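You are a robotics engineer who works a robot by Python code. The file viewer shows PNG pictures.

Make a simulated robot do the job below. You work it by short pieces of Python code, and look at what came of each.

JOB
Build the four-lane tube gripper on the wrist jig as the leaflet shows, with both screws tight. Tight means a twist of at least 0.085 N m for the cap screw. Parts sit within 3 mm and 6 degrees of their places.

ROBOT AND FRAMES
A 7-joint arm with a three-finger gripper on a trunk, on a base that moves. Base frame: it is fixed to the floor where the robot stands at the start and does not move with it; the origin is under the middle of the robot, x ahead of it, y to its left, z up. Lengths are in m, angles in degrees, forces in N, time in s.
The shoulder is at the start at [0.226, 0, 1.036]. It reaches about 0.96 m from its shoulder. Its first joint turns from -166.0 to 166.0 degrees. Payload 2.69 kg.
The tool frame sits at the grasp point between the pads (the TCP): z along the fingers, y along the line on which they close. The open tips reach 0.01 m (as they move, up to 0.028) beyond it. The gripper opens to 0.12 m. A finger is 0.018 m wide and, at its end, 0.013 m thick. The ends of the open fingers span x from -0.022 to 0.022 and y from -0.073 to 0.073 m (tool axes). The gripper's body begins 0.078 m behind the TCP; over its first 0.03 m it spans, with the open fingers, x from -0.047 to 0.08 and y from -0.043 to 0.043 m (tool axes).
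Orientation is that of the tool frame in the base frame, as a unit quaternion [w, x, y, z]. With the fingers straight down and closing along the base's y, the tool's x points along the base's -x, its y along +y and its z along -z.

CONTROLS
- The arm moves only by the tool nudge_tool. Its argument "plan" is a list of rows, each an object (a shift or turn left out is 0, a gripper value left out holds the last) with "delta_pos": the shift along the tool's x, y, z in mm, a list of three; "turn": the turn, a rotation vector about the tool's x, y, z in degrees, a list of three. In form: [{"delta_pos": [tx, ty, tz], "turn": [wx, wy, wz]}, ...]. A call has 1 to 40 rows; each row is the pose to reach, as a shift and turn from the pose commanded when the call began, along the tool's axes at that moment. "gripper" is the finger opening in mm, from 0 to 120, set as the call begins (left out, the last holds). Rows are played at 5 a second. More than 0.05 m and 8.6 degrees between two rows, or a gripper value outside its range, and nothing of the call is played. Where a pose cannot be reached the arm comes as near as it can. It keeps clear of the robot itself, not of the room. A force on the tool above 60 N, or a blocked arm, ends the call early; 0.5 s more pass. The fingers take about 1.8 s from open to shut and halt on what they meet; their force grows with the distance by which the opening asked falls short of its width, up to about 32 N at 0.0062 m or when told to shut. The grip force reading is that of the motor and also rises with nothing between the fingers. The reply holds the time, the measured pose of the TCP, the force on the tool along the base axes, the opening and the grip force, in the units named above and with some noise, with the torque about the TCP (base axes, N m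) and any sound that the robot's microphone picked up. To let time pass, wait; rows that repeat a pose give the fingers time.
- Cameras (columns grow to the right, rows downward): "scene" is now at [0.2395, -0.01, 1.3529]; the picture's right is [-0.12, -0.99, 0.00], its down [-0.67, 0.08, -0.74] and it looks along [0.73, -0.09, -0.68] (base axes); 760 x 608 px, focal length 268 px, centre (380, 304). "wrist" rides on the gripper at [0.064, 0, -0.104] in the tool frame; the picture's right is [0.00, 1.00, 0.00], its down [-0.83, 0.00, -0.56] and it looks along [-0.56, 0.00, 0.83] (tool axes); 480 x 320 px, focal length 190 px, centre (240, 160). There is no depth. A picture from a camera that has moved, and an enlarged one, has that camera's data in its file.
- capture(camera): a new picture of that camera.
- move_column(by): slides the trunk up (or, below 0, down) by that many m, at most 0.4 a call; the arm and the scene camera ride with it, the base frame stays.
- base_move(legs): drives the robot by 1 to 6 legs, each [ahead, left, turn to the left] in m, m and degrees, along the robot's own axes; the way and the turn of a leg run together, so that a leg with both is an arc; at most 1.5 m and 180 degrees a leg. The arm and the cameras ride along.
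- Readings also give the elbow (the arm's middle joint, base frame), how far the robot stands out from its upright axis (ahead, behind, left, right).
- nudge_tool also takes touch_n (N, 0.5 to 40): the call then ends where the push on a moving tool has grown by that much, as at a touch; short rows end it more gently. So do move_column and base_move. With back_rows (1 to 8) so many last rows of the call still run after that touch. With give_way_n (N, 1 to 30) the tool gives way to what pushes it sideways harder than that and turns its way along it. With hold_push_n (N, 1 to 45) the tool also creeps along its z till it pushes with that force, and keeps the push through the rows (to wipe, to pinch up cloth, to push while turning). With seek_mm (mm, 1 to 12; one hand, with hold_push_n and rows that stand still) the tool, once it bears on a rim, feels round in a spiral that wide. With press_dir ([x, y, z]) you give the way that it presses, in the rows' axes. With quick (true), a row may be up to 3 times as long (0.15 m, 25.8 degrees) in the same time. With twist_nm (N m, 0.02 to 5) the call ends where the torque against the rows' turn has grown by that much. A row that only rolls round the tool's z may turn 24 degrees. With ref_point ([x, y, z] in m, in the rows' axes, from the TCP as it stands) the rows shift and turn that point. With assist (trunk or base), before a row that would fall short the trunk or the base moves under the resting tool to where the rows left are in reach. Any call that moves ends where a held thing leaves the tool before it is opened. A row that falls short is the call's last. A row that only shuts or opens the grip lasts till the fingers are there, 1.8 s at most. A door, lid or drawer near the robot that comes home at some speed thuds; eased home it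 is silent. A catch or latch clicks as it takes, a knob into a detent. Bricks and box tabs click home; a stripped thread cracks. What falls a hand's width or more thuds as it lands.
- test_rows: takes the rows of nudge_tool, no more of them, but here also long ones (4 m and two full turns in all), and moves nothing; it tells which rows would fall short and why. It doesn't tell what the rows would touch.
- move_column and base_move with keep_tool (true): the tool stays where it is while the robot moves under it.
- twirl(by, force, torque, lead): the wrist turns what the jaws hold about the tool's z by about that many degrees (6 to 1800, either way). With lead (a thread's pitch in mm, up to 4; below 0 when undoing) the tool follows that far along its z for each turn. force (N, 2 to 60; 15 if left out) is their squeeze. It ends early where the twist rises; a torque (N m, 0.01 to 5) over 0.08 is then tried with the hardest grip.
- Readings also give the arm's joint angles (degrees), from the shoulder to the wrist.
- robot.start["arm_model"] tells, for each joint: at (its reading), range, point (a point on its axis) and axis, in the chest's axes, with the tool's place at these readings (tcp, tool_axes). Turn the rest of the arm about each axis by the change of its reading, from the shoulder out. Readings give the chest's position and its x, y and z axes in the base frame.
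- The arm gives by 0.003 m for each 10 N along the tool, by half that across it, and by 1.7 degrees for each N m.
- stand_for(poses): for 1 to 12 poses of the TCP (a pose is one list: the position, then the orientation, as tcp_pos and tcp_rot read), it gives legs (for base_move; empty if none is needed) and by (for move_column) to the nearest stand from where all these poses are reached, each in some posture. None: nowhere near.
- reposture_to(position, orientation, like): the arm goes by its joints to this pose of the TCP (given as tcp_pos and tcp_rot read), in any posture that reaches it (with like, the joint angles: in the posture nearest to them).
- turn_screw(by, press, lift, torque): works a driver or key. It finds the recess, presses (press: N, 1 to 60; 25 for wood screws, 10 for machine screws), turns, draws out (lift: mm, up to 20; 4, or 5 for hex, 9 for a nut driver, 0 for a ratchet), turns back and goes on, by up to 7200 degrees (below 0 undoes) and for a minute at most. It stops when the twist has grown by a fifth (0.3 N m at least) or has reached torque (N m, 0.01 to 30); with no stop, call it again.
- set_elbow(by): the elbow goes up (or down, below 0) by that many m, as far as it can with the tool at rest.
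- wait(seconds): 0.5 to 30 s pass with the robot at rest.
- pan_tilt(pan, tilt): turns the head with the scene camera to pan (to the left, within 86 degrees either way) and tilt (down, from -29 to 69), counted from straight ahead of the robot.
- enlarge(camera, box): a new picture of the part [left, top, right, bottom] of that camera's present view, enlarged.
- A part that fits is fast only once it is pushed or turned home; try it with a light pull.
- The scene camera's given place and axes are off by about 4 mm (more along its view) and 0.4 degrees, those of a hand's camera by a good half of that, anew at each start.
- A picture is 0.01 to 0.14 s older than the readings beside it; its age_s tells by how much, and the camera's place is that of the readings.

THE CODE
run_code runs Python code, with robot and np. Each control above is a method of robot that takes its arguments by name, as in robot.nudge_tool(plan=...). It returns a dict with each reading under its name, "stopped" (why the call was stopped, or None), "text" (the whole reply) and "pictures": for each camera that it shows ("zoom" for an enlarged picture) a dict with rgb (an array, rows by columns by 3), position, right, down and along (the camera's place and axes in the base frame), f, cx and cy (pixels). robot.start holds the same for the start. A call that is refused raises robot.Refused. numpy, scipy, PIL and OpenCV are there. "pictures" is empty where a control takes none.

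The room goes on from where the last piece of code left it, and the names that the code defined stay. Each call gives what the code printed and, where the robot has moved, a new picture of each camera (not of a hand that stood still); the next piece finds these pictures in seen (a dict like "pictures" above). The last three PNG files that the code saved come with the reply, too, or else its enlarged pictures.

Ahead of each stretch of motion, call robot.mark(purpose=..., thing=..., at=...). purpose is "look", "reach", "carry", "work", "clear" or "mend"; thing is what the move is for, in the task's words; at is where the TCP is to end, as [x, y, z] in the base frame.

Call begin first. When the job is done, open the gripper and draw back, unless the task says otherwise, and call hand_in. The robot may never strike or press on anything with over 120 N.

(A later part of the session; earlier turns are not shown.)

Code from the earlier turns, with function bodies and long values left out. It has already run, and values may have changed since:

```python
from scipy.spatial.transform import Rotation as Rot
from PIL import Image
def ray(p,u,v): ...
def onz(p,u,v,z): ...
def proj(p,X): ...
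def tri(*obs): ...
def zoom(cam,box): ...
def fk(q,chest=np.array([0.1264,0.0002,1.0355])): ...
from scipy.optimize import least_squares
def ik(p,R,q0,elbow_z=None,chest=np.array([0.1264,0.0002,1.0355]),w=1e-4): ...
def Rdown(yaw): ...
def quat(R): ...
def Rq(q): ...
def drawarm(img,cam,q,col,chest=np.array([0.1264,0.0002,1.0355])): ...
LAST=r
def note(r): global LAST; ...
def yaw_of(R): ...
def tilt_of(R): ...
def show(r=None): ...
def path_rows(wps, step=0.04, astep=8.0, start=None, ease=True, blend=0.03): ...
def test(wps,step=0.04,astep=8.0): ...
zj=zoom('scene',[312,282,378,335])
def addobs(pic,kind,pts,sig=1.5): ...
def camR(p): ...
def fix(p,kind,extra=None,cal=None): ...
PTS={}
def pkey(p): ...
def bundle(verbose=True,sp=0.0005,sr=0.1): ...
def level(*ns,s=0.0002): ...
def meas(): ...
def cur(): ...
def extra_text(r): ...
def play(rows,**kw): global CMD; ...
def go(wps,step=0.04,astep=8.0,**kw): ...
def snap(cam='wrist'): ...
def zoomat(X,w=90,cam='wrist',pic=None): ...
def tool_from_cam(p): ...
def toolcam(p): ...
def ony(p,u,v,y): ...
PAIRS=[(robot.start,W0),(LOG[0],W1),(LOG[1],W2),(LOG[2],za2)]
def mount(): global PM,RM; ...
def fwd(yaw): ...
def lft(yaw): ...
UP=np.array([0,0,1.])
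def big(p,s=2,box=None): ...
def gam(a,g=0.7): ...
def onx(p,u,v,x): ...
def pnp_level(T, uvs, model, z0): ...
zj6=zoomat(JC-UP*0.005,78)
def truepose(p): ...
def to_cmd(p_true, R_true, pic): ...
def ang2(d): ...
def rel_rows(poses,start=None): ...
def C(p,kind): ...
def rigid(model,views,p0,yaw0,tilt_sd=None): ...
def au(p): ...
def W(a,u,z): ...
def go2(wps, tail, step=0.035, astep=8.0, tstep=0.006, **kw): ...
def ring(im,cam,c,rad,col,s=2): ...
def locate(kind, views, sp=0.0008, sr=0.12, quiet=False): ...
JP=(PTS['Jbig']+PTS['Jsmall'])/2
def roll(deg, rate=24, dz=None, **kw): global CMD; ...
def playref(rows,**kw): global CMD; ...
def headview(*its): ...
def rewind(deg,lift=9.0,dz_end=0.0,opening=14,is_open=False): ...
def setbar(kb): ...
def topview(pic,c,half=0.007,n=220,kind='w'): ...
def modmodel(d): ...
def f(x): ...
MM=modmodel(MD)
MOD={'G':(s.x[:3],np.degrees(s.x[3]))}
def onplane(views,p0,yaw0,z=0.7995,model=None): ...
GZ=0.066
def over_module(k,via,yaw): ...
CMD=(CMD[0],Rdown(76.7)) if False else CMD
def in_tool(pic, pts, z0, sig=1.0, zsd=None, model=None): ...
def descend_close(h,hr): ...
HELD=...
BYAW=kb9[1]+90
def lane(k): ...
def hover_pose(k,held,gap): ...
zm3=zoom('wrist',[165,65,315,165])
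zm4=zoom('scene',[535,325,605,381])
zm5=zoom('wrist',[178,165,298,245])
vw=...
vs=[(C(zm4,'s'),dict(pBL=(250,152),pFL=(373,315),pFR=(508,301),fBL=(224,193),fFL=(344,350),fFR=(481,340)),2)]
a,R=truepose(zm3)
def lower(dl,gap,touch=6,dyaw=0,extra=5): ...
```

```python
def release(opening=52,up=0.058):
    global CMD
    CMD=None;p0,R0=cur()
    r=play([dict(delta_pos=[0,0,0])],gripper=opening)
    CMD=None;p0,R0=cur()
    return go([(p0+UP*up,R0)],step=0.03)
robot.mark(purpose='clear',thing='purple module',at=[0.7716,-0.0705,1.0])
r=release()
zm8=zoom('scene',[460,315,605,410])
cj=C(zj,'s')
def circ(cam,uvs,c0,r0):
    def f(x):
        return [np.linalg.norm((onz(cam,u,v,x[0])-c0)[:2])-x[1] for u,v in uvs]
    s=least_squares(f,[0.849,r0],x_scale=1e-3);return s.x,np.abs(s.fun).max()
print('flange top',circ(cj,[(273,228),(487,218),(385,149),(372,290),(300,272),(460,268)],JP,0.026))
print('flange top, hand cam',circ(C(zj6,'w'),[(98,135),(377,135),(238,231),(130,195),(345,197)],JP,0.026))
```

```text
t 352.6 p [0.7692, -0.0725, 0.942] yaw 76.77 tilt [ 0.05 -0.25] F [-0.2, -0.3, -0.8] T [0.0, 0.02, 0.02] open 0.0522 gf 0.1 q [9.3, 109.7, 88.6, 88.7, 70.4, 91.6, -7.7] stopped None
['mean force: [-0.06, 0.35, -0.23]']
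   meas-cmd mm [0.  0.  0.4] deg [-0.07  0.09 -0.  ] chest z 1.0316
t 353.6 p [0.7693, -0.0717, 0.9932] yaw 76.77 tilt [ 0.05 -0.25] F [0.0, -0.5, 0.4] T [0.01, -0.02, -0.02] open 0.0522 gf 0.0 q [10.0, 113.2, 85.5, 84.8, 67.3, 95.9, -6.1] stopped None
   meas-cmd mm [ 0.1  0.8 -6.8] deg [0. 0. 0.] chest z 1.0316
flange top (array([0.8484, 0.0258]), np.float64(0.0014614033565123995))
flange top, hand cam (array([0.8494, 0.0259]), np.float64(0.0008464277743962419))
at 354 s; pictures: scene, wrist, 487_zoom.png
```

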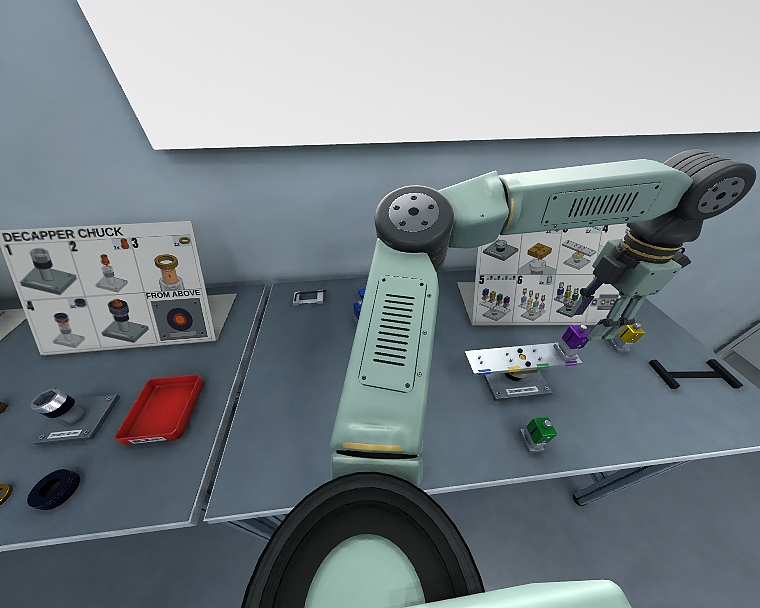

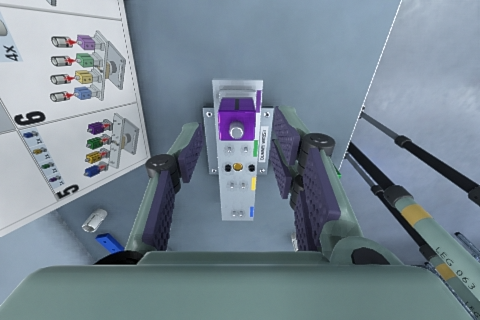

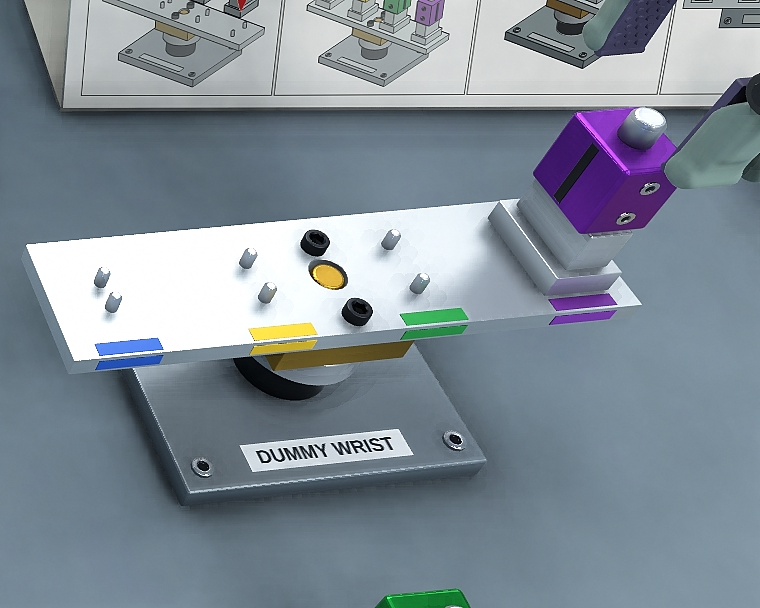

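```python
def resync():
    global CMD
    a,R=truepose(snap());m=meas()
    CMD=(0.6*a+0.4*m[0],Rot.from_matrix(np.array([R,m[1]])).mean().as_matrix())
resync()
m,my=MOD['G']
robot.mark(purpose='reach',thing='green module',at=[m[0],m[1],0.7995+GZ])
r=over_module('G',[(W(0.69,0.15,0.99),Rdown(76))],my+90)
w=snap();PAIRS.append((r,w));print(truepose(w)[0],yaw_of(truepose(w)[1]))
zm9=zoom('wrist',[165,70,315,170])
```

```text
t 355.8 p [0.6623, 0.0854, 0.8978] yaw 75.05 tilt [0.2 0.3] F [-0.1, 0.4, -1.4] T [0.01, 0.02, 0.0] open 0.0541 gf 0.0 q [-5.2, 108.0, 81.2, 128.7, 70.5, 85.8, -31.6] stopped None
   meas-cmd mm [-0.   2.   2.8] deg [ 0.3 -0.2 -0.2] chest z 1.0325
[0.6631 0.0852 0.8969] 75.1015148800183
at 356 s; pictures: scene, wrist, 492_zoom.png
```

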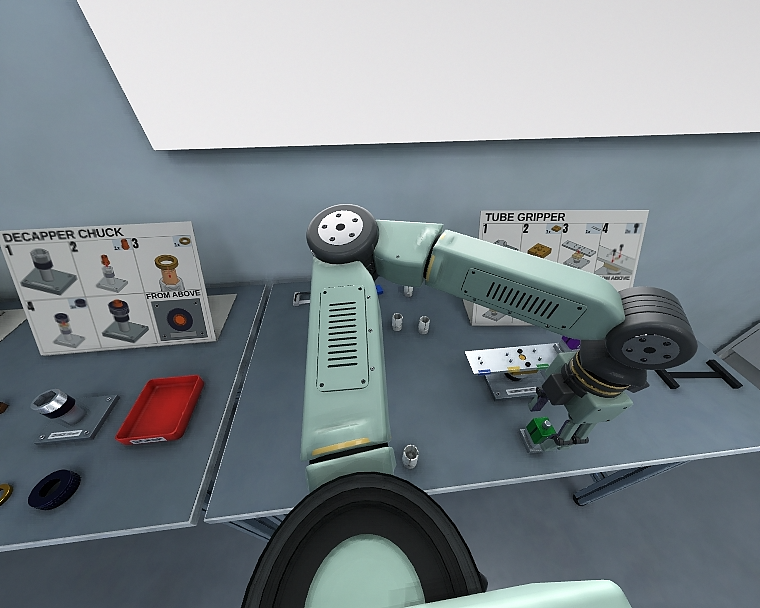

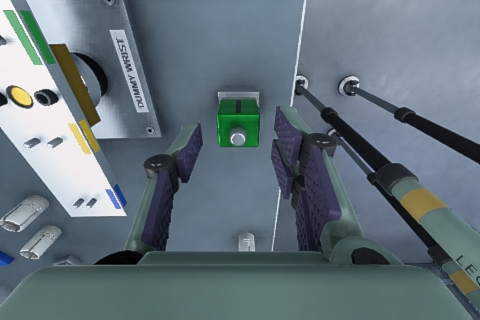

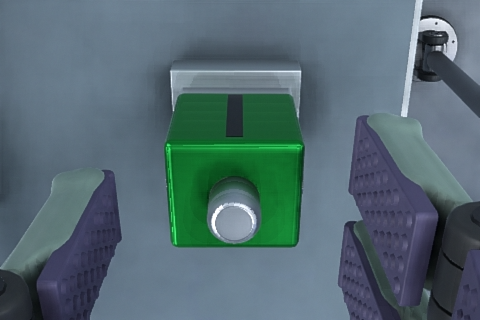

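```python
h,hr=in_tool(zm9,dict(tBR=(166,143),tFR=(303,144),tFL=(297,246),tBL=(174,245),pin=(235,224),pBR=(170,70),pFR=(301,71),fBR=(172,61),fFR=(299,62)),0.0977,zsd=0.0007)
r=descend_close(h,hr)
zm10=zoom('wrist',[165,85,315,185])
```

```text
in tool [ 2.62  1.11 96.72] -0.14 2.6
t 357.0 p [0.6619, 0.0818, 0.8668] yaw 75.21 tilt [0.27 0.21] F [-0.9, 0.1, 1.2] T [0.01, 0.0, 0.03] open 0.0541 gf 0.0 q [-4.2, 106.0, 85.2, 129.4, 74.6, 83.8, -32.6] stopped None
   meas-cmd mm [0.8 0.8 2.5] deg [ 0.21 -0.27 -0.18] chest z 1.0304
t 358.1 p [0.6617, 0.0818, 0.867] yaw 75.21 tilt [0.27 0.21] F [-0.2, -0.6, 0.4] T [0.02, 0.06, 0.0] open 0.032 gf 32.1 q [-4.1, 106.0, 85.2, 129.4, 74.6, 83.8, -32.6] stopped None
['mean force: [-0.1, -0.02, 0.05]']
   meas-cmd mm [0.6 0.8 2.7] deg [ 0.21 -0.27 -0.18] chest z 1.0304
at 358 s; pictures: scene, wrist, 496_zoom.png
```

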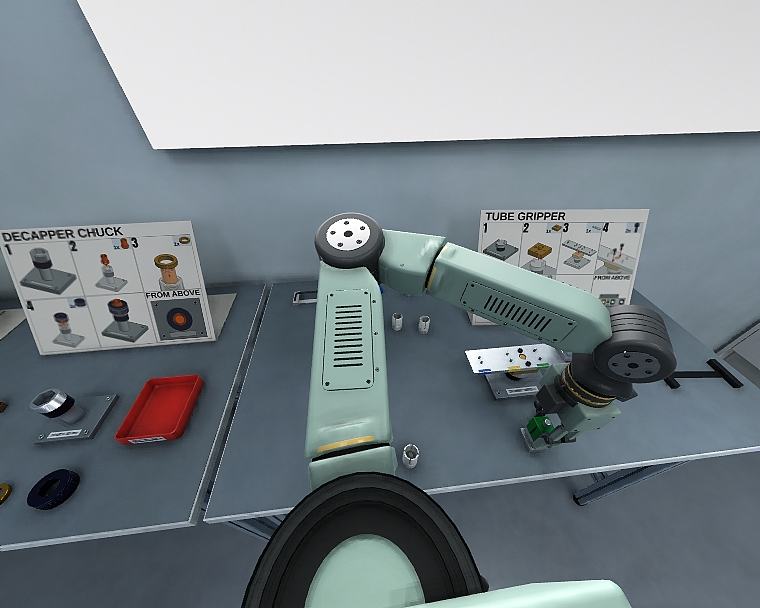

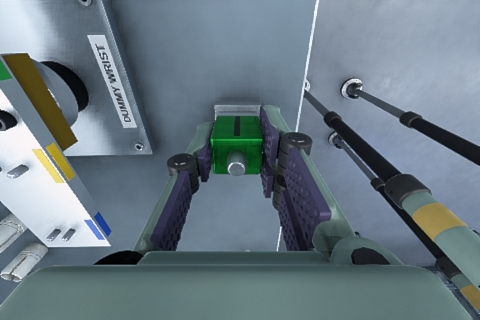

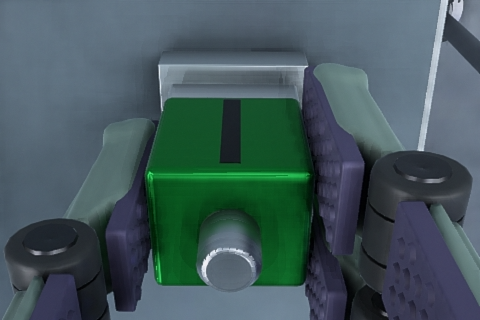

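```python
HELD=in_tool(zm10,dict(tBR=(147,171),tFR=(314,172),tFL=(304,284),tBL=(159,283),pin=(230,269),pBR=(159,64),pFR=(307,65),fBR=(161,51),fFR=(305,52)),0.0672,zsd=0.0007)
resync()
pt,Rt=hover_pose('G',HELD,0.0133)
robot.mark(purpose='carry',thing='green module',at=list(map(float,pt-UP*0.0133)))
p0,R0=cur()
r=go2([(p0+UP*0.05,R0),(W(0.66,0.215,0.968),Rdown(76)),(pt+UP*0.014,Rt)],pt,step=0.03,tstep=0.005)
w=snap();PAIRS.append((r,w));print(truepose(w)[0],yaw_of(truepose(w)[1]))
zm11=zoom('wrist',[165,55,315,155]);zm12=zoom('wrist',[178,165,298,245]);zm13=zoom('scene',[500,325,580,389])
Image.fromarray(np.hstack([zm11['rgb'],zm12['rgb']])).save('a.png');Image.fromarray(zm13['rgb']).save('b.png')
```

```text
in tool [-0.43  0.44 66.4 ] -0.03 2.5
t 360.8 p [0.7837, -0.008, 0.9548] yaw 77.09 tilt [-0.11 -0.23] F [0.0, -0.2, -1.8] T [0.01, 0.02, -0.01] open 0.032 gf 32.4 q [-1.5, 108.4, 81.7, 99.7, 70.4, 94.5, -9.8] stopped None
   meas-cmd mm [-2.4  0.9 -0.2] deg [-0.23  0.11  0.23] chest z 1.0303
[ 0.7856 -0.0086  0.9544] 77.02159666838374
at 361 s; pictures: scene, wrist, a.png, b.png
```

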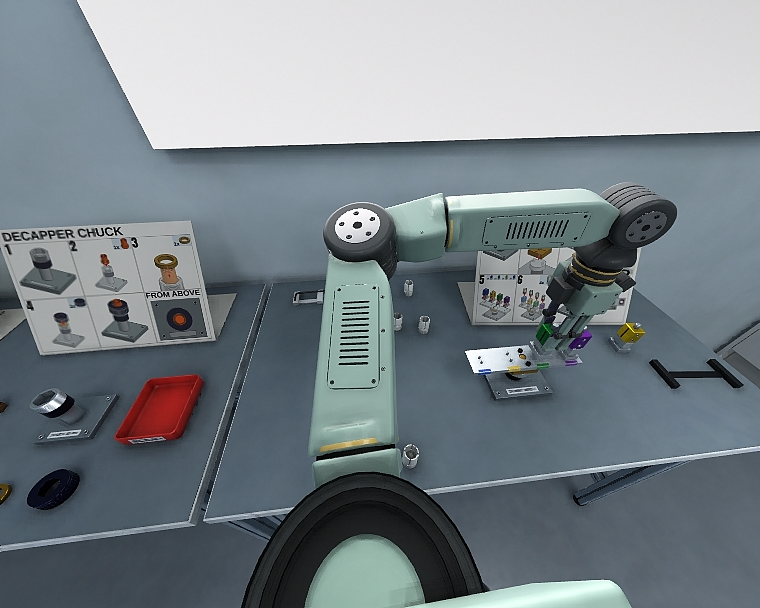

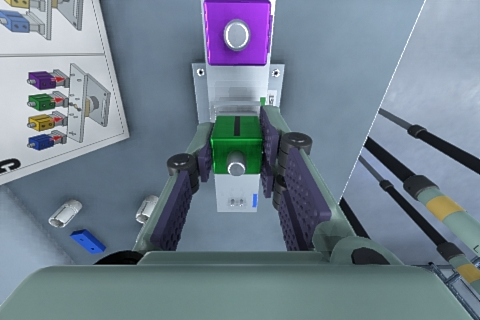

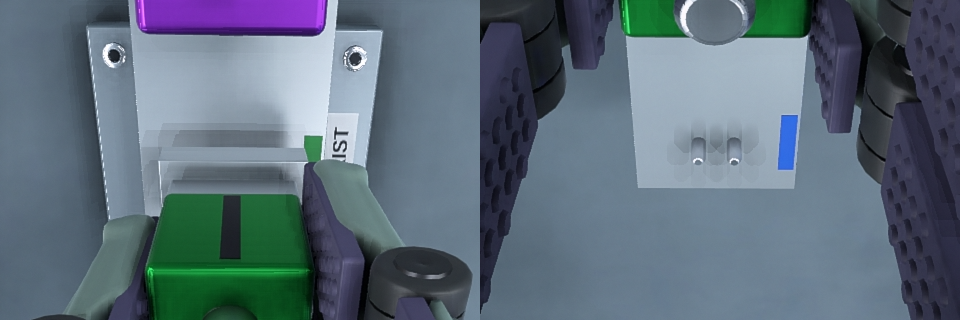

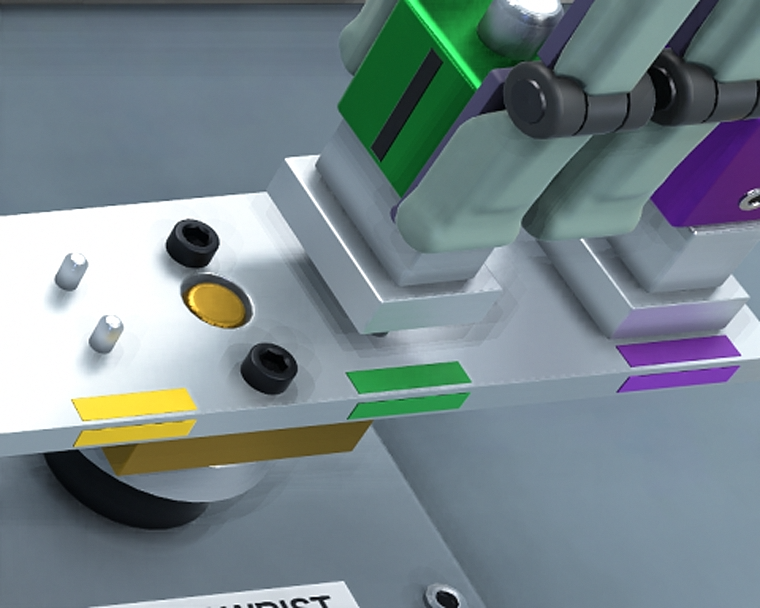

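```python
locate('w',[(zm11,dict(JBR=(87,27),JFR=(383,31),JsBR=(114,55),JsFR=(355,58)),1.0),(zm12,dict(LpBf=(218,162),LpBb=(255,162),LFR=(158,187),LBR=(315,189)),1.0)])
locate('s',[(zm13,dict(LpYb=(111,322),LpYf=(76,260),Lh=(217,300)),2)])
vw=[(C(zm11,'w'),dict(tBR=(147,267),tFR=(314,268),pBR=(159,160),pFR=(307,161),fBR=(161,147),fFR=(305,148)),1.5),(C(zm12,'w'),dict(pin=(235,17)),2)]
vs=[(C(zm13,'s'),dict(pBL=(286,158),pFL=(383,303),pFR=(500,290),fBL=(268,194),fFL=(360,335),fFR=(478,324)),2)]
km=rigid(MM,vw+vs,lane('G')+UP*0.013,BYAW,tilt_sd=0.3)
a,R=truepose(zm11);ih=a+R@HELD[0]/1000;print('by in-hand',ih,'lane',lane('G'),BYAW)
```

```text
locate w [-0.1  0.3 -0.4] [-0.05  0.   -0.12] res [-0.9 -1.  -0.1 -1.3  0.1  1.   0.1  1.6  0.6 -1.2 -0.2 -1.   0.6  1.9 -0.2  0.9]
locate s [ 0.   0.2 -0. ] [-0.04 -0.    0.02] res [ 0.4  0.3  0.2 -0.  -0.7 -0.2]
rigid [ 0.7852 -0.0078  0.8879] tilt [-0.24  0.22] yaw -12.74 sd [0.2  0.2  0.29] [0.23 0.21 0.39] max res 2.6
by in-hand [ 0.7855 -0.008   0.8886] lane [ 0.7857 -0.0084  0.8753] -13.11380440379925
at 361 s; pictures: none, as the robot has not moved
```

```python
r=lower([0.0003,-0.0005],0.013,touch=13,dyaw=-0.2,extra=11)
zm14=zoom('scene',[500,325,580,389])
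```

```text
t 363.4 p [0.785, -0.0091, 0.942] yaw 77.09 tilt [ 0.05 -0.25] F [0.0, -0.2, 0.8] T [0.0, -0.1, 0.0] open 0.032 gf 32.4 q [-1.4, 107.6, 82.8, 100.4, 71.5, 93.4, -10.1] stopped stopped in row 11: the force on the tool changed by as much as was asked; the commanded pose now lies on the row's line, as far along as the tool got
['heard: snap', "stopped in row 11: the force on the tool changed by as much as was asked; the commanded pose now lies on the row's line, as far along as the tool got"]
   meas-cmd mm [-1.4  0.3  9.4] deg [-0.25 -0.05  0.43] chest z 1.0302
true [ 0.7864 -0.0091  0.9422]
at 363 s; pictures: scene, wrist, 507_zoom.png
```

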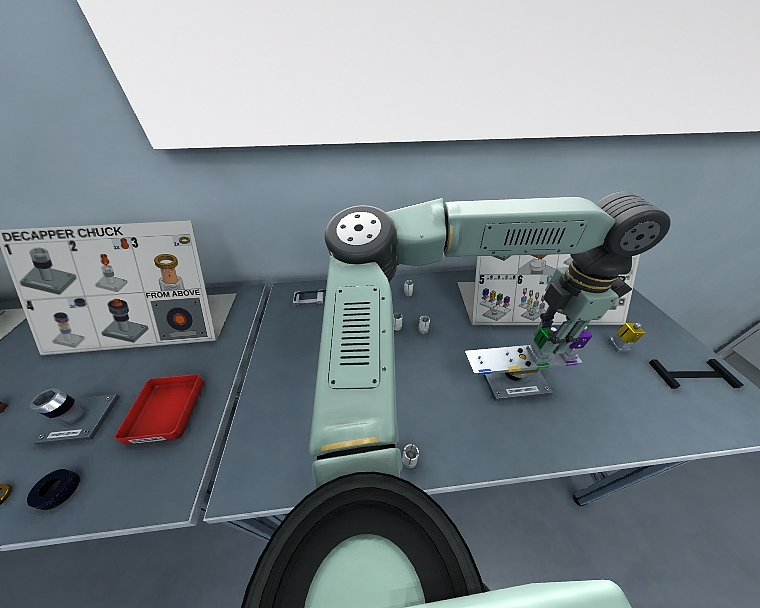

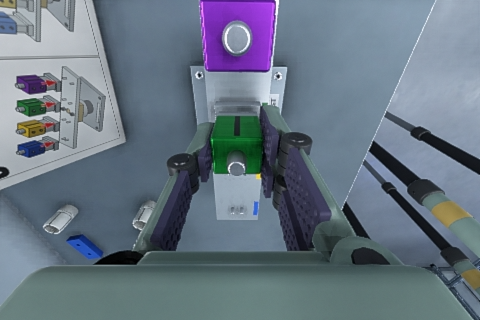

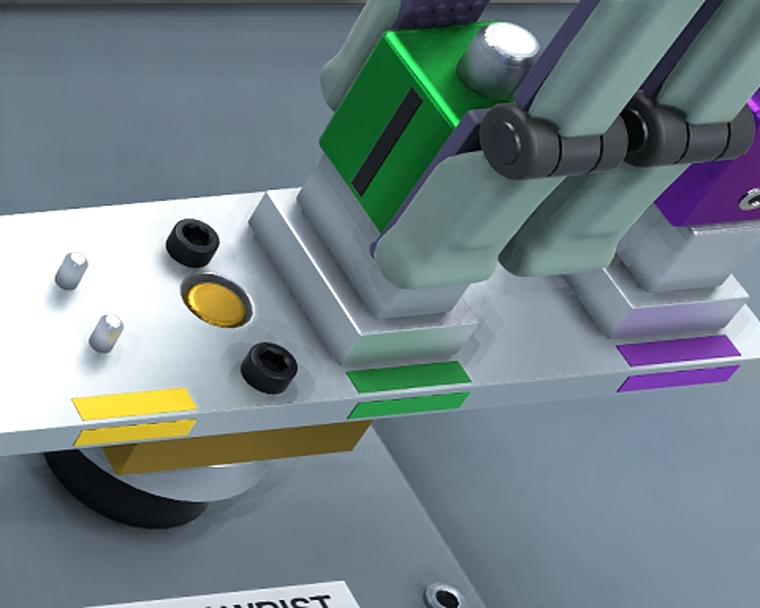

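```python
def release(opening=52,up=0.052):
    global CMD
    pc,Rc=LAST['cmd'];CMD=(np.array([pc[0],pc[1],truepose(snap())[0][2]]),Rc)
    p0,R0=cur()
    r=play([dict(delta_pos=[0,0,0])],gripper=opening)
    return p0,R0
robot.mark(purpose='clear',thing='green module',at=[0.786,-0.009,0.995])
p0,R0=release()
r=go([(p0+UP*0.052,R0)],step=0.04)
m,my=MOD['B']
robot.mark(purpose='reach',thing='blue module',at=[m[0],m[1],0.7995+GZ])
r=over_module('B',[(W(0.82,0.33,0.99),Rdown(85))],my+90)
w=snap();PAIRS.append((r,w));print(truepose(w)[0],yaw_of(truepose(w)[1]))
zm15=zoom('wrist',[165,70,315,170])
```

```text
t 364.2 p [0.785, -0.009, 0.9417] yaw 77.09 tilt [-0.02 -0.16] F [-0.8, 0.2, 0.0] T [-0.02, -0.02, 0.0] open 0.0524 gf 0.0 q [-1.4, 107.6, 82.9, 100.4, 71.5, 93.4, -10.2] stopped None
['mean force: [-0.15, 0.16, 0.35]']
   meas-cmd mm [-1.4  0.4 -0.5] deg [-0.16  0.02  0.43] chest z 1.0304
t 365.1 p [0.7834, -0.0105, 0.9967] yaw 77.09 tilt [ 0.05 -0.25] F [0.3, -1.0, 0.7] T [-0.01, 0.01, 0.02] open 0.0524 gf 0.1 q [-0.7, 111.4, 79.0, 96.2, 67.5, 97.8, -8.7] stopped None
   meas-cmd mm [-3.  -1.1  2.5] deg [-0.25 -0.05  0.43] chest z 1.0303
t 368.3 p [1.0657, 0.3057, 0.8954] yaw 97.06 tilt [0.16 0.01] F [0.8, 0.6, -0.6] T [0.01, 0.0, -0.03] open 0.0536 gf 0.0 q [-47.5, 97.3, 81.8, 97.8, 81.6, 97.0, 19.3] stopped None
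   meas-cmd mm [-3.5  2.3  0.4] deg [ 0.01 -0.16  0.2 ] chest z 1.0306
[1.0669 0.3066 0.895 ] 97.00533998460983
at 368 s; pictures: scene, wrist, 514_zoom.png
```

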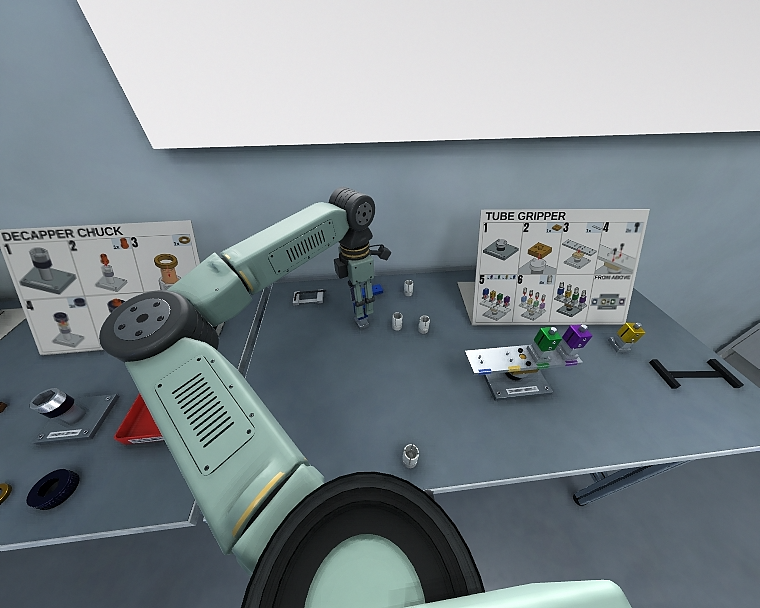

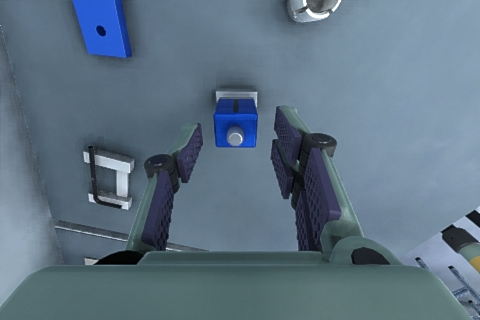

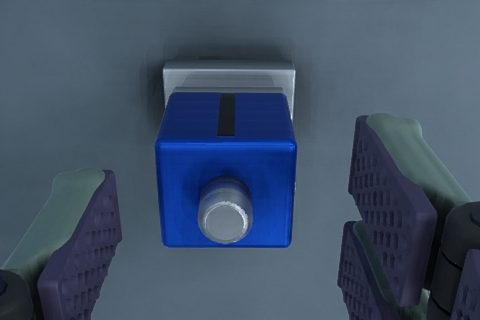

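```python
import inspect
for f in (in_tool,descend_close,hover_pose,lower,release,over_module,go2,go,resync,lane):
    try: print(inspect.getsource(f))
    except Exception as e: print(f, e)
h,hr=in_tool(zm15,dict(tBR=(156,140),tFR=(296,142),tFL=(290,246),tBL=(164,245),pin=(223,223),pBR=(163,68),pFR=(295,70),fBR=(165,60),fFR=(293,61)),0.0957,zsd=0.0007)
print(h,hr)
```

```text
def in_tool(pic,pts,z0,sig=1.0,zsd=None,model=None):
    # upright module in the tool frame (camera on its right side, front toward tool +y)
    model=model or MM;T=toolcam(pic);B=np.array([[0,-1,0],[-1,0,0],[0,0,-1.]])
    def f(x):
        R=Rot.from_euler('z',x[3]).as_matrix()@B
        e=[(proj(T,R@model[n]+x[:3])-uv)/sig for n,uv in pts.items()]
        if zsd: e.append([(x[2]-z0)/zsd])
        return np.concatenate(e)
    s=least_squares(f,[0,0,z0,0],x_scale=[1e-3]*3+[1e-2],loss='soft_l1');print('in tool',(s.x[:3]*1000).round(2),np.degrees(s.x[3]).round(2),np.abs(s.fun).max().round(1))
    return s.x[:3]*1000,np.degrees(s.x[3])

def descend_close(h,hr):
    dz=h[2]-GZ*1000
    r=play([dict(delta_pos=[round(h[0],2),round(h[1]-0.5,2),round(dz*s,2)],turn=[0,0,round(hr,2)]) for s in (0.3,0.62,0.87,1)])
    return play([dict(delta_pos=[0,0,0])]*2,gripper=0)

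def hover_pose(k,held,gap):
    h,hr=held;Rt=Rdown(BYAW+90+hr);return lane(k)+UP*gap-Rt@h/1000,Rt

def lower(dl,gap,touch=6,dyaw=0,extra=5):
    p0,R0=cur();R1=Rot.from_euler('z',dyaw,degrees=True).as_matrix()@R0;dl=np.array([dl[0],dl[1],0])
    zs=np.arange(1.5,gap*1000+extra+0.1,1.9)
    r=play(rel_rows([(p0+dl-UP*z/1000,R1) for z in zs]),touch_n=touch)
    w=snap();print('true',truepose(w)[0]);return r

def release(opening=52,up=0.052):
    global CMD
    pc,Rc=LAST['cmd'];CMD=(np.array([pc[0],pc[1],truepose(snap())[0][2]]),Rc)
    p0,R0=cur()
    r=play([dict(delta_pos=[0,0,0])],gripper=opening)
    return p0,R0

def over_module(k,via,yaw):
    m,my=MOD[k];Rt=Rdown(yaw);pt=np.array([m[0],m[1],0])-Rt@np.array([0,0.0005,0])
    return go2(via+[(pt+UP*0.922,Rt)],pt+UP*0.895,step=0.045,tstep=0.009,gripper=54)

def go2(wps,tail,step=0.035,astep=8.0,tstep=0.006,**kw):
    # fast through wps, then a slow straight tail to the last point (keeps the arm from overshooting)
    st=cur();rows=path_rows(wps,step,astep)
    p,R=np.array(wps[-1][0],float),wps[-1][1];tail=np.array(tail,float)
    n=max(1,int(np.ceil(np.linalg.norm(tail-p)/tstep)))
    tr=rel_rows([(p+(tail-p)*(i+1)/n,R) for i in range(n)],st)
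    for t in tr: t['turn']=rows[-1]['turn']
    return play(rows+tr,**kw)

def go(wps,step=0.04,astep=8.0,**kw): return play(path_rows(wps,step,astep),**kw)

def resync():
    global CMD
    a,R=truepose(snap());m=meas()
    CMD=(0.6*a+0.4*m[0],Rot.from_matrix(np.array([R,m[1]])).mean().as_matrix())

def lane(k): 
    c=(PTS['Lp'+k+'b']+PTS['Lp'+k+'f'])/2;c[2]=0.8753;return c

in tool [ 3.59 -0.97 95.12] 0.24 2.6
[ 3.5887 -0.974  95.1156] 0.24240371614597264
at 368 s; pictures: none, as the robot has not moved
```

```python
r=descend_close(h,hr)
print(r['text'][:600])
zm16=zoom('wrist',[165,85,315,185])
```

```text
t 369.4 p [1.0669, 0.3025, 0.8652] yaw 96.97 tilt [ 0.09 -0.08] F [0.0, -0.6, -0.3] T [0.03, 0.0, -0.02] open 0.0536 gf 0.0 q [-47.3, 95.3, 84.4, 98.5, 84.0, 94.7, 19.0] stopped None
   meas-cmd mm [-4.2  2.5 -0.7] deg [-0.08 -0.09  0.36] chest z 1.0306
t 370.6 p [1.0679, 0.3023, 0.8657] yaw 97.06 tilt [ 0.09 -0.08] F [0.1, 0.1, 0.1] T [-0.01, 0.02, -0.01] open 0.0322 gf 31.3 q [-47.2, 95.3, 84.4, 98.3, 84.0, 94.7, 19.1] stopped None
['mean force: [0.29, 0.17, 0.14]']
   meas-cmd mm [-3.2  2.3 -0.2] deg [-0.08 -0.09  0.44] chest z 1.0306
t: 370.6
tcp_pos: [1.0679, 0.3023, 0.8657]
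tcp_rot: [0.0, 0.749, -0.662, 0.001]
wrist_force: [0.1, 0.1, 0.1]
mean force: [0.29, 0.17, 0.14]
torque: [-0.01, 0.02, -0.01]
opening: 0.0322
gripper_force: 31.3
joint angles: [-47.2, 95.3, 84.4, 98.3, 84.0, 94.7, 19.1]
elbow: [0.8815, 0.6106, 1.0677]
joints allow a turn about the tool's z of: [150.0, -200.0]
trunk travel left (down, up): [-0.608, 0.005]
robot x, y, heading: [0.3455, 0.4827, -12.3]
stands out: [0.796, 0.306, 0.306, 0.306]
chest position: [0.4678, 0.4554, 1.0306]
chest axes: [[0.9767, -0.2147, 0.0], [0.2147, 0.9767, 0.0], [0.0, 0.0, 1.
at 371 s; pictures: scene, wrist, 518_zoom.png
```

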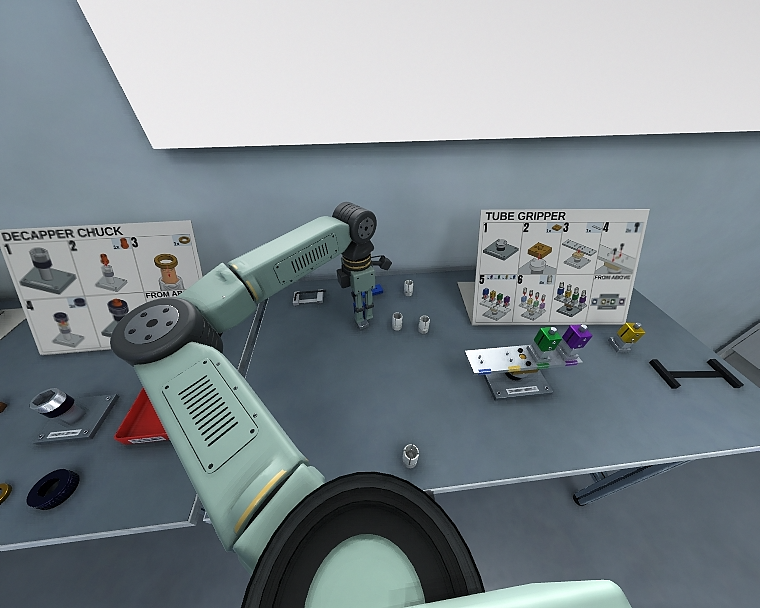

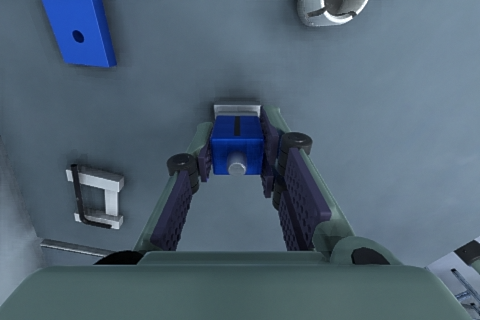

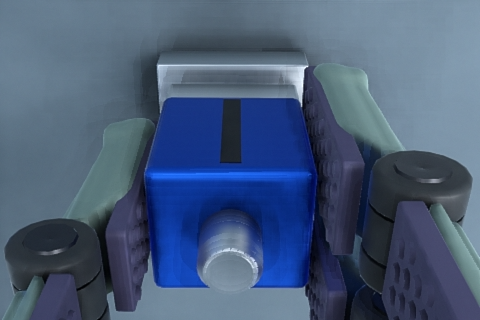

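```python
HELD=in_tool(zm16,dict(tBR=(146,171),tFR=(315,172),tFL=(305,287),tBL=(158,286),pin=(230,272),pBR=(158,64),pFR=(307,65),fBR=(161,51),fFR=(305,52)),0.0672,zsd=0.0007)
resync()
p0,R0=cur();print(p0)
pt,Rt=hover_pose('B',HELD,0.0133);print(pt,au(pt))
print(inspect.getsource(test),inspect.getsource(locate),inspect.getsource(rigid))
print(au(p0))
```

```text
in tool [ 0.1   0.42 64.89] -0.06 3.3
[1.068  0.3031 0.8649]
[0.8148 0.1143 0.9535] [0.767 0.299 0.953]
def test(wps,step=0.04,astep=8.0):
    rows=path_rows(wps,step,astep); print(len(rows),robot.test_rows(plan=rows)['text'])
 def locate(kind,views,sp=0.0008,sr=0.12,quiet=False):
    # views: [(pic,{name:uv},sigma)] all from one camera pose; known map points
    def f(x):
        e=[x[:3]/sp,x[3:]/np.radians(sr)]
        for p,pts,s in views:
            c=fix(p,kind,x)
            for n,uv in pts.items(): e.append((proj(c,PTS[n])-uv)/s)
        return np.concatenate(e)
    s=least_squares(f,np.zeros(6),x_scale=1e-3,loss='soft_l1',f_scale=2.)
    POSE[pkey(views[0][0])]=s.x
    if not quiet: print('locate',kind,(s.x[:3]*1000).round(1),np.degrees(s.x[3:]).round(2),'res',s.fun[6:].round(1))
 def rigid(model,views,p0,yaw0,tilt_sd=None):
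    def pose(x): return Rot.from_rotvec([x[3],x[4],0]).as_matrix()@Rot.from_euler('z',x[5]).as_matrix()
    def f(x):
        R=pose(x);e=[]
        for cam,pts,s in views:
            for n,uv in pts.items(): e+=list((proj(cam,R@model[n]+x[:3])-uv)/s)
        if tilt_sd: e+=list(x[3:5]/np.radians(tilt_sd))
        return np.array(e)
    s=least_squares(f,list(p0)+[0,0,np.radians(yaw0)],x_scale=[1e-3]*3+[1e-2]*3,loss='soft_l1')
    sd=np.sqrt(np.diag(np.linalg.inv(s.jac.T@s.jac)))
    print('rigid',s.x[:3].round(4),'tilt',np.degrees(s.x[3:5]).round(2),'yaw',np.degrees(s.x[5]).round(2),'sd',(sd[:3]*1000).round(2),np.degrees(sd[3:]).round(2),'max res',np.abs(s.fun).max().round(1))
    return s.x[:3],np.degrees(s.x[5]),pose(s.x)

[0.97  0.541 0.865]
at 371 s; pictures: none, as the robot has not moved
```

```python
robot.mark(purpose='carry',thing='blue module',at=[float(x) for x in (pt-UP*0.0133).round(4)])
Rm=Rdown((97+BYAW+90)/2)
wps=[(p0+UP*0.035+(pt-p0)*np.array([0.02,0.02,0]),R0),(p0+(pt-p0)*np.array([0.2,0.2,0])+UP*0.085,Rdown(93)),(np.array([*(p0+(pt-p0)*0.75)[:2],0.982]),Rdown(80)),(pt+UP*0.016,Rt)]
test(wps)
r=go2(wps,pt,step=0.035,tstep=0.005)
zm17=zoom('wrist',[150,40,330,160]); w17=snap()
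```

```text
11 every row is in reach
t 374.1 p [0.8141, 0.113, 0.9548] yaw 76.93 tilt [-0.02 -0.16] F [-0.1, 0.4, -1.1] T [0.02, 0.03, 0.01] open 0.0322 gf 31.7 q [-23.2, 109.2, 75.8, 117.2, 66.5, 93.1, -6.4] stopped None
   meas-cmd mm [-0.7 -1.3  1.3] deg [-0.16  0.02  0.1 ] chest z 1.0295
at 374 s; pictures: scene, wrist, 523_zoom.png
```

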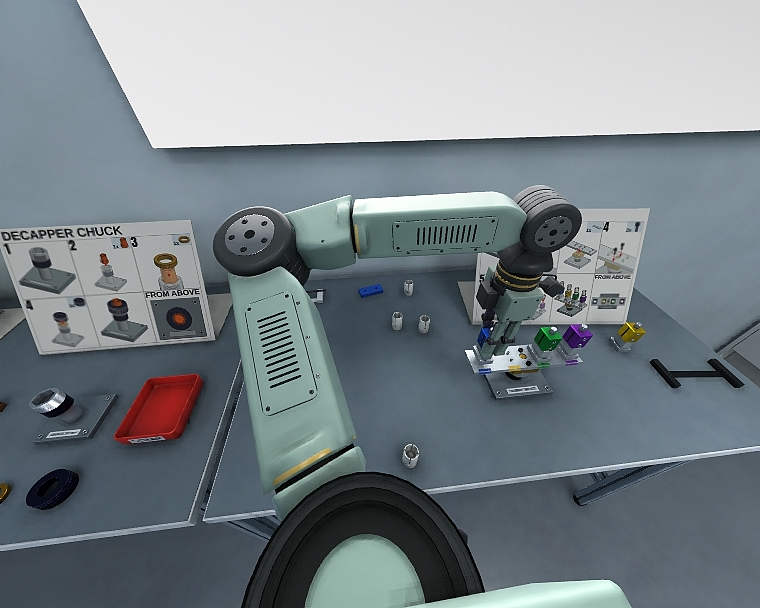

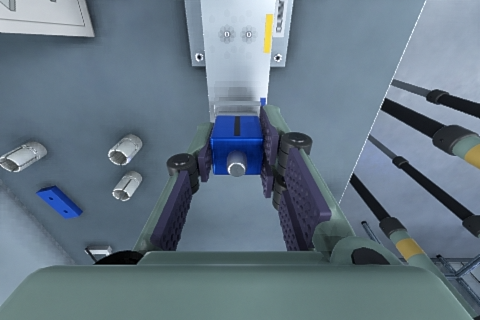

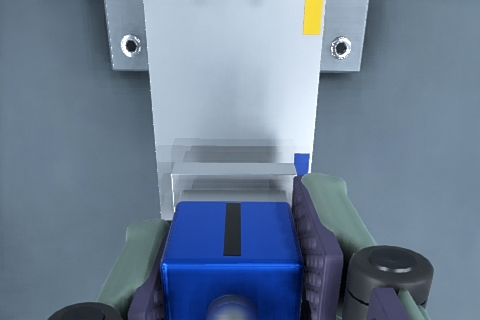

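```python
zm18=zoom('wrist',[180,5,300,85])
for z in (zm17,zm18):
    c=C(z,'w')
    print({n:proj(c,PTS[n]).round(0).tolist() for n in PTS if n in('LpYb','LpYf','JFL','JFR','JBL','JBR','JsFL','JsFR','JsBL','JsBR','LBR','LFR')})
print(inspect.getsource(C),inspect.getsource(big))
```

```text
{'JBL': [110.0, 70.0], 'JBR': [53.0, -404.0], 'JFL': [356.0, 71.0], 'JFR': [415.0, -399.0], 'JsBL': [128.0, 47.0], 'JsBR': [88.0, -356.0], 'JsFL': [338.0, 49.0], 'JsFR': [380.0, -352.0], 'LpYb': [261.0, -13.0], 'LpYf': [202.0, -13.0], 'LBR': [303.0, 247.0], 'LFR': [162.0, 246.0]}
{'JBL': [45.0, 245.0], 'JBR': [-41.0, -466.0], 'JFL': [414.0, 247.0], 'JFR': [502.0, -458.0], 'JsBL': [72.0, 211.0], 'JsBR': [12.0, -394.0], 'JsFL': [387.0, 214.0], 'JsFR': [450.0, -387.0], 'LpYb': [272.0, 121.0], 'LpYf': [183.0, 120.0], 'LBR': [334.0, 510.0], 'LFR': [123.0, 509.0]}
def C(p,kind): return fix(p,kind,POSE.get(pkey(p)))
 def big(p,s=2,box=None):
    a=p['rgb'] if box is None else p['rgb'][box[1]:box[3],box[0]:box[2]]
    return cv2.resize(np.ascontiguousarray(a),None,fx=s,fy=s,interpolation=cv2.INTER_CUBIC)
at 374 s; pictures: 526_zoom.png
```

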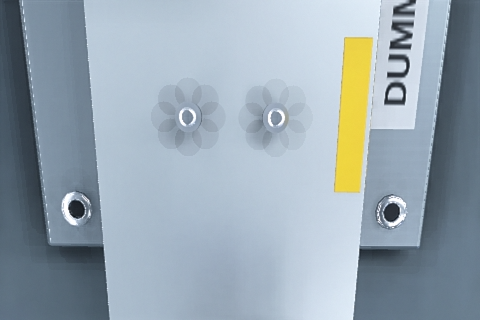

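```python
locate('w',[(zm18,dict(LpYf=(187.5,117.5),LpYb=(274,118),JsBL=(76,208.5),JsFL=(391,211.5),JBL=(48.5,245),JFL=(419.5,246)),1.0)])
print(pkey(zm18)==pkey(zm17),pkey(zm18)==pkey(w17))
c=C(zm18,'w')
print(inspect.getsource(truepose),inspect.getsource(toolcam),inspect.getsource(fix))
T=toolcam(zm18)
# tool pose from located camera
Rc=np.array([c['right'],c['down'],c['along']]).T;Rtc=np.array([T['right'],T['down'],T['along']]).T
Rtool=Rc@Rtc.T;ptool=np.array(c['position'])-Rtool@np.array(T['position'])
pm=ptool+Rtool@HELD[0]/1000
print(ptool,pm,lane('B'),(pm-lane('B'))*1000, Rtool[:,2], np.degrees(np.arctan2(Rtool[1,1],Rtool[0,1])))
```

```text
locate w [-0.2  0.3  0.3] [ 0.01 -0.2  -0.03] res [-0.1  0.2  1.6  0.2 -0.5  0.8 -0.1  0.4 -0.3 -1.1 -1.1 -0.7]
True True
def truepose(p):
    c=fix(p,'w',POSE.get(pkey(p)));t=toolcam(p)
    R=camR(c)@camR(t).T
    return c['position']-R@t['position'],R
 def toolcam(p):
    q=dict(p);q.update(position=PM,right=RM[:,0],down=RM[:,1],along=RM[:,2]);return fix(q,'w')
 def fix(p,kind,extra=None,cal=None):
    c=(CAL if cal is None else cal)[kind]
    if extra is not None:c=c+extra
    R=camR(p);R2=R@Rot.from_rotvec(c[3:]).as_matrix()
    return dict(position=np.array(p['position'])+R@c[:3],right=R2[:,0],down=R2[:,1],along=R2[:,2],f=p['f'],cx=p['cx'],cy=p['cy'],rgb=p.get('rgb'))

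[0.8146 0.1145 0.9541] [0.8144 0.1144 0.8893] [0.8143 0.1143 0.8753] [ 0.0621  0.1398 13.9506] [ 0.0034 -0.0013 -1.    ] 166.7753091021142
at 374 s; pictures: none, as the robot has not moved
```

```python
robot.mark(purpose='work',thing='blue module',at=[0.8146,0.1144,0.941])
r=lower((-0.0001,-0.0001),0.0135,touch=13,extra=11)
print(r['text'][-500:])
zm19=zoom('wrist',[150,40,330,160])
```

```text
t 377.1 p [0.8155, 0.1139, 0.9406] yaw 76.60 tilt [0.02 0.16] F [-1.8, 0.5, 0.6] T [0.27, -0.03, -0.04] open 0.0322 gf 31.9 q [-23.1, 108.3, 77.6, 118.0, 68.0, 92.1, -6.3] stopped stopped in row 12: the force on the tool changed by as much as was asked; the commanded pose now lies on the row's line, as far along as the tool got
['heard: snap', "stopped in row 12: the force on the tool changed by as much as was asked; the commanded pose now lies on the row's line, as far along as the tool got"]
   meas-cmd mm [ 0.8 -0.3 11.4] deg [ 0.16 -0.02 -0.22] chest z 1.0295
true [0.8166 0.1139 0.94  ]
a turn about the tool's z of: [180.0, -170.0]
trunk travel left (down, up): [-0.606, 0.007]
robot x, y, heading: [0.3455, 0.4827, -12.3]
stands out: [0.626, 0.306, 0.306, 0.346]
chest position: [0.4676, 0.4549, 1.0295]
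chest axes: [[0.9767, -0.2147, 0.0001], [0.2147, 0.9767, -0.0001], [-0.0001, 0.0001, 1.0]]
head pan, tilt: [-6.9, 42.5]
heard: snap
stopped in row 12: the force on the tool changed by as much as was asked; the commanded pose now lies on the row's line, as far along as the tool got
at 377 s; pictures: scene, wrist, 529_zoom.png
```

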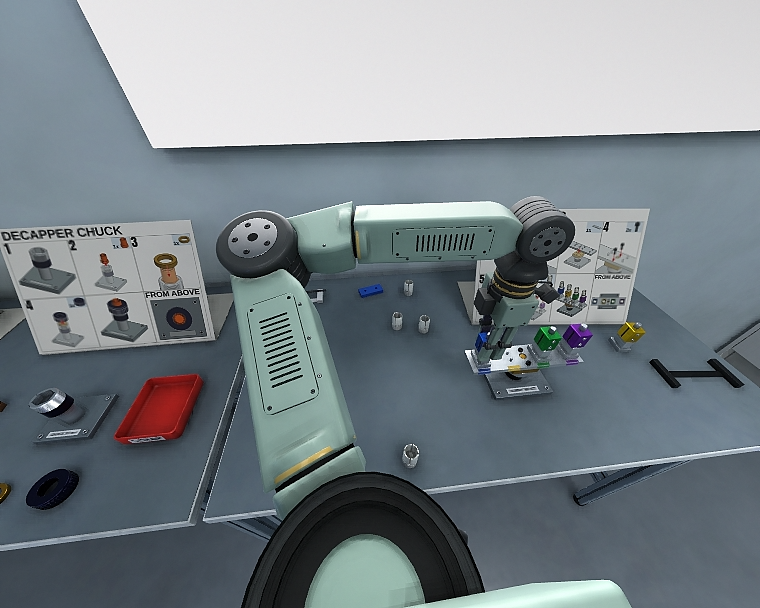

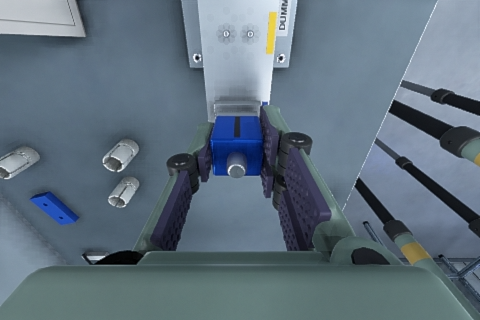

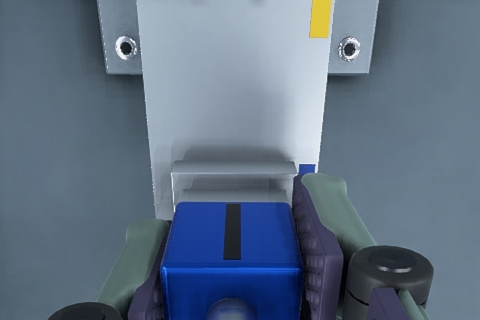

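```python
robot.mark(purpose='clear',thing='blue module',at=[0.8146,0.1144,1.025])
p0,R0=release()
r=go([(np.array([p0[0],p0[1],1.025]),R0)],step=0.035)
print(au(meas()[0]))
print(robot.stand_for(poses=[[0.7728,-0.2922,0.866]+list(Rot.from_matrix(Rdown(68.2)).as_quat()[[3,0,1,2]])])['text'])
za=zoom('scene',[450,300,670,420])
```

```text
t 377.7 p [0.8159, 0.1138, 0.9383] yaw 76.60 tilt [-0.07  0.09] F [0.1, -0.2, 0.5] T [0.0, 0.0, 0.03] open 0.0521 gf 0.1 q [-23.1, 108.3, 77.6, 118.0, 68.1, 92.0, -6.2] stopped None
['mean force: [-0.27, 0.38, -0.08]']
   meas-cmd mm [ 1.2 -0.4 -1.7] deg [ 0.09  0.07 -0.22] chest z 1.0295
t 379.0 p [0.8146, 0.1129, 1.0239] yaw 76.60 tilt [-0.25 -0.05] F [-0.5, 0.3, 0.5] T [0.01, 0.0, -0.03] open 0.0521 gf 0.1 q [-22.7, 113.9, 69.4, 110.6, 60.0, 99.1, -3.8] stopped None
   meas-cmd mm [-0.1 -1.3 -1.1] deg [-0.05  0.25 -0.22] chest z 1.0295
[0.767 0.297 1.024]
legs: [[0.15, -0.15, 0.0]]
by: 0.0
at 379 s; pictures: scene, wrist, 535_zoom.png
```

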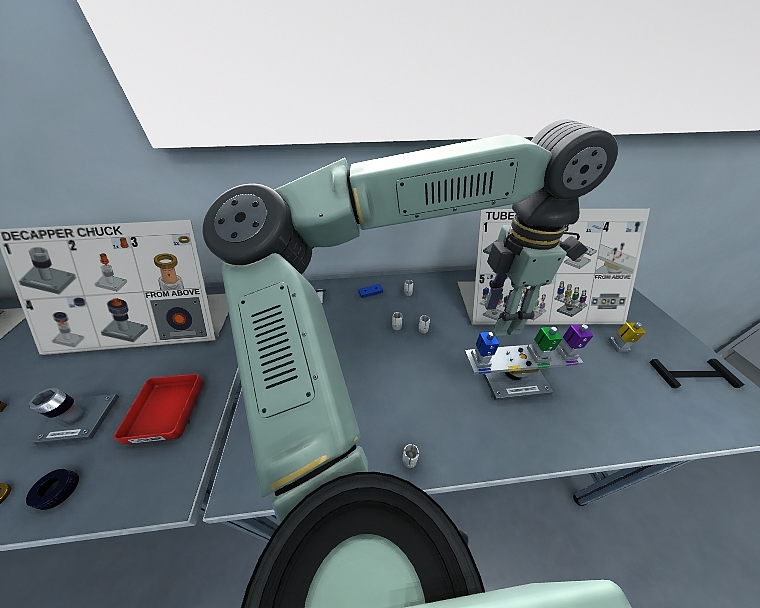

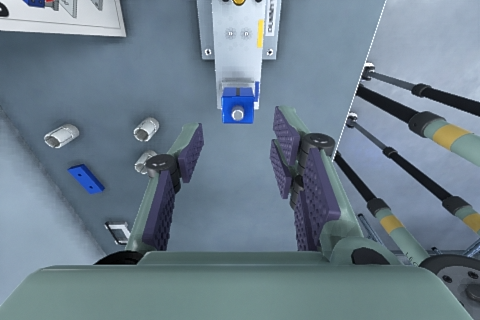

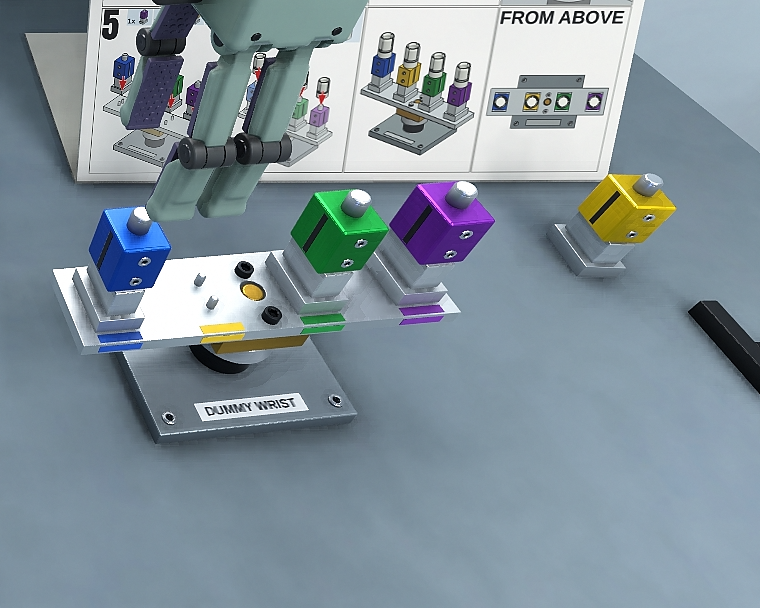

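```python
zc_a=zoom('scene',[370,265,460,345])
zc_b=zoom('scene',[380,430,445,482])
zc_j=zoom('scene',[460,320,600,410])
```

```text
at 379 s; pictures: 537_zoom.png, 538_zoom.png, 539_zoom.png
```

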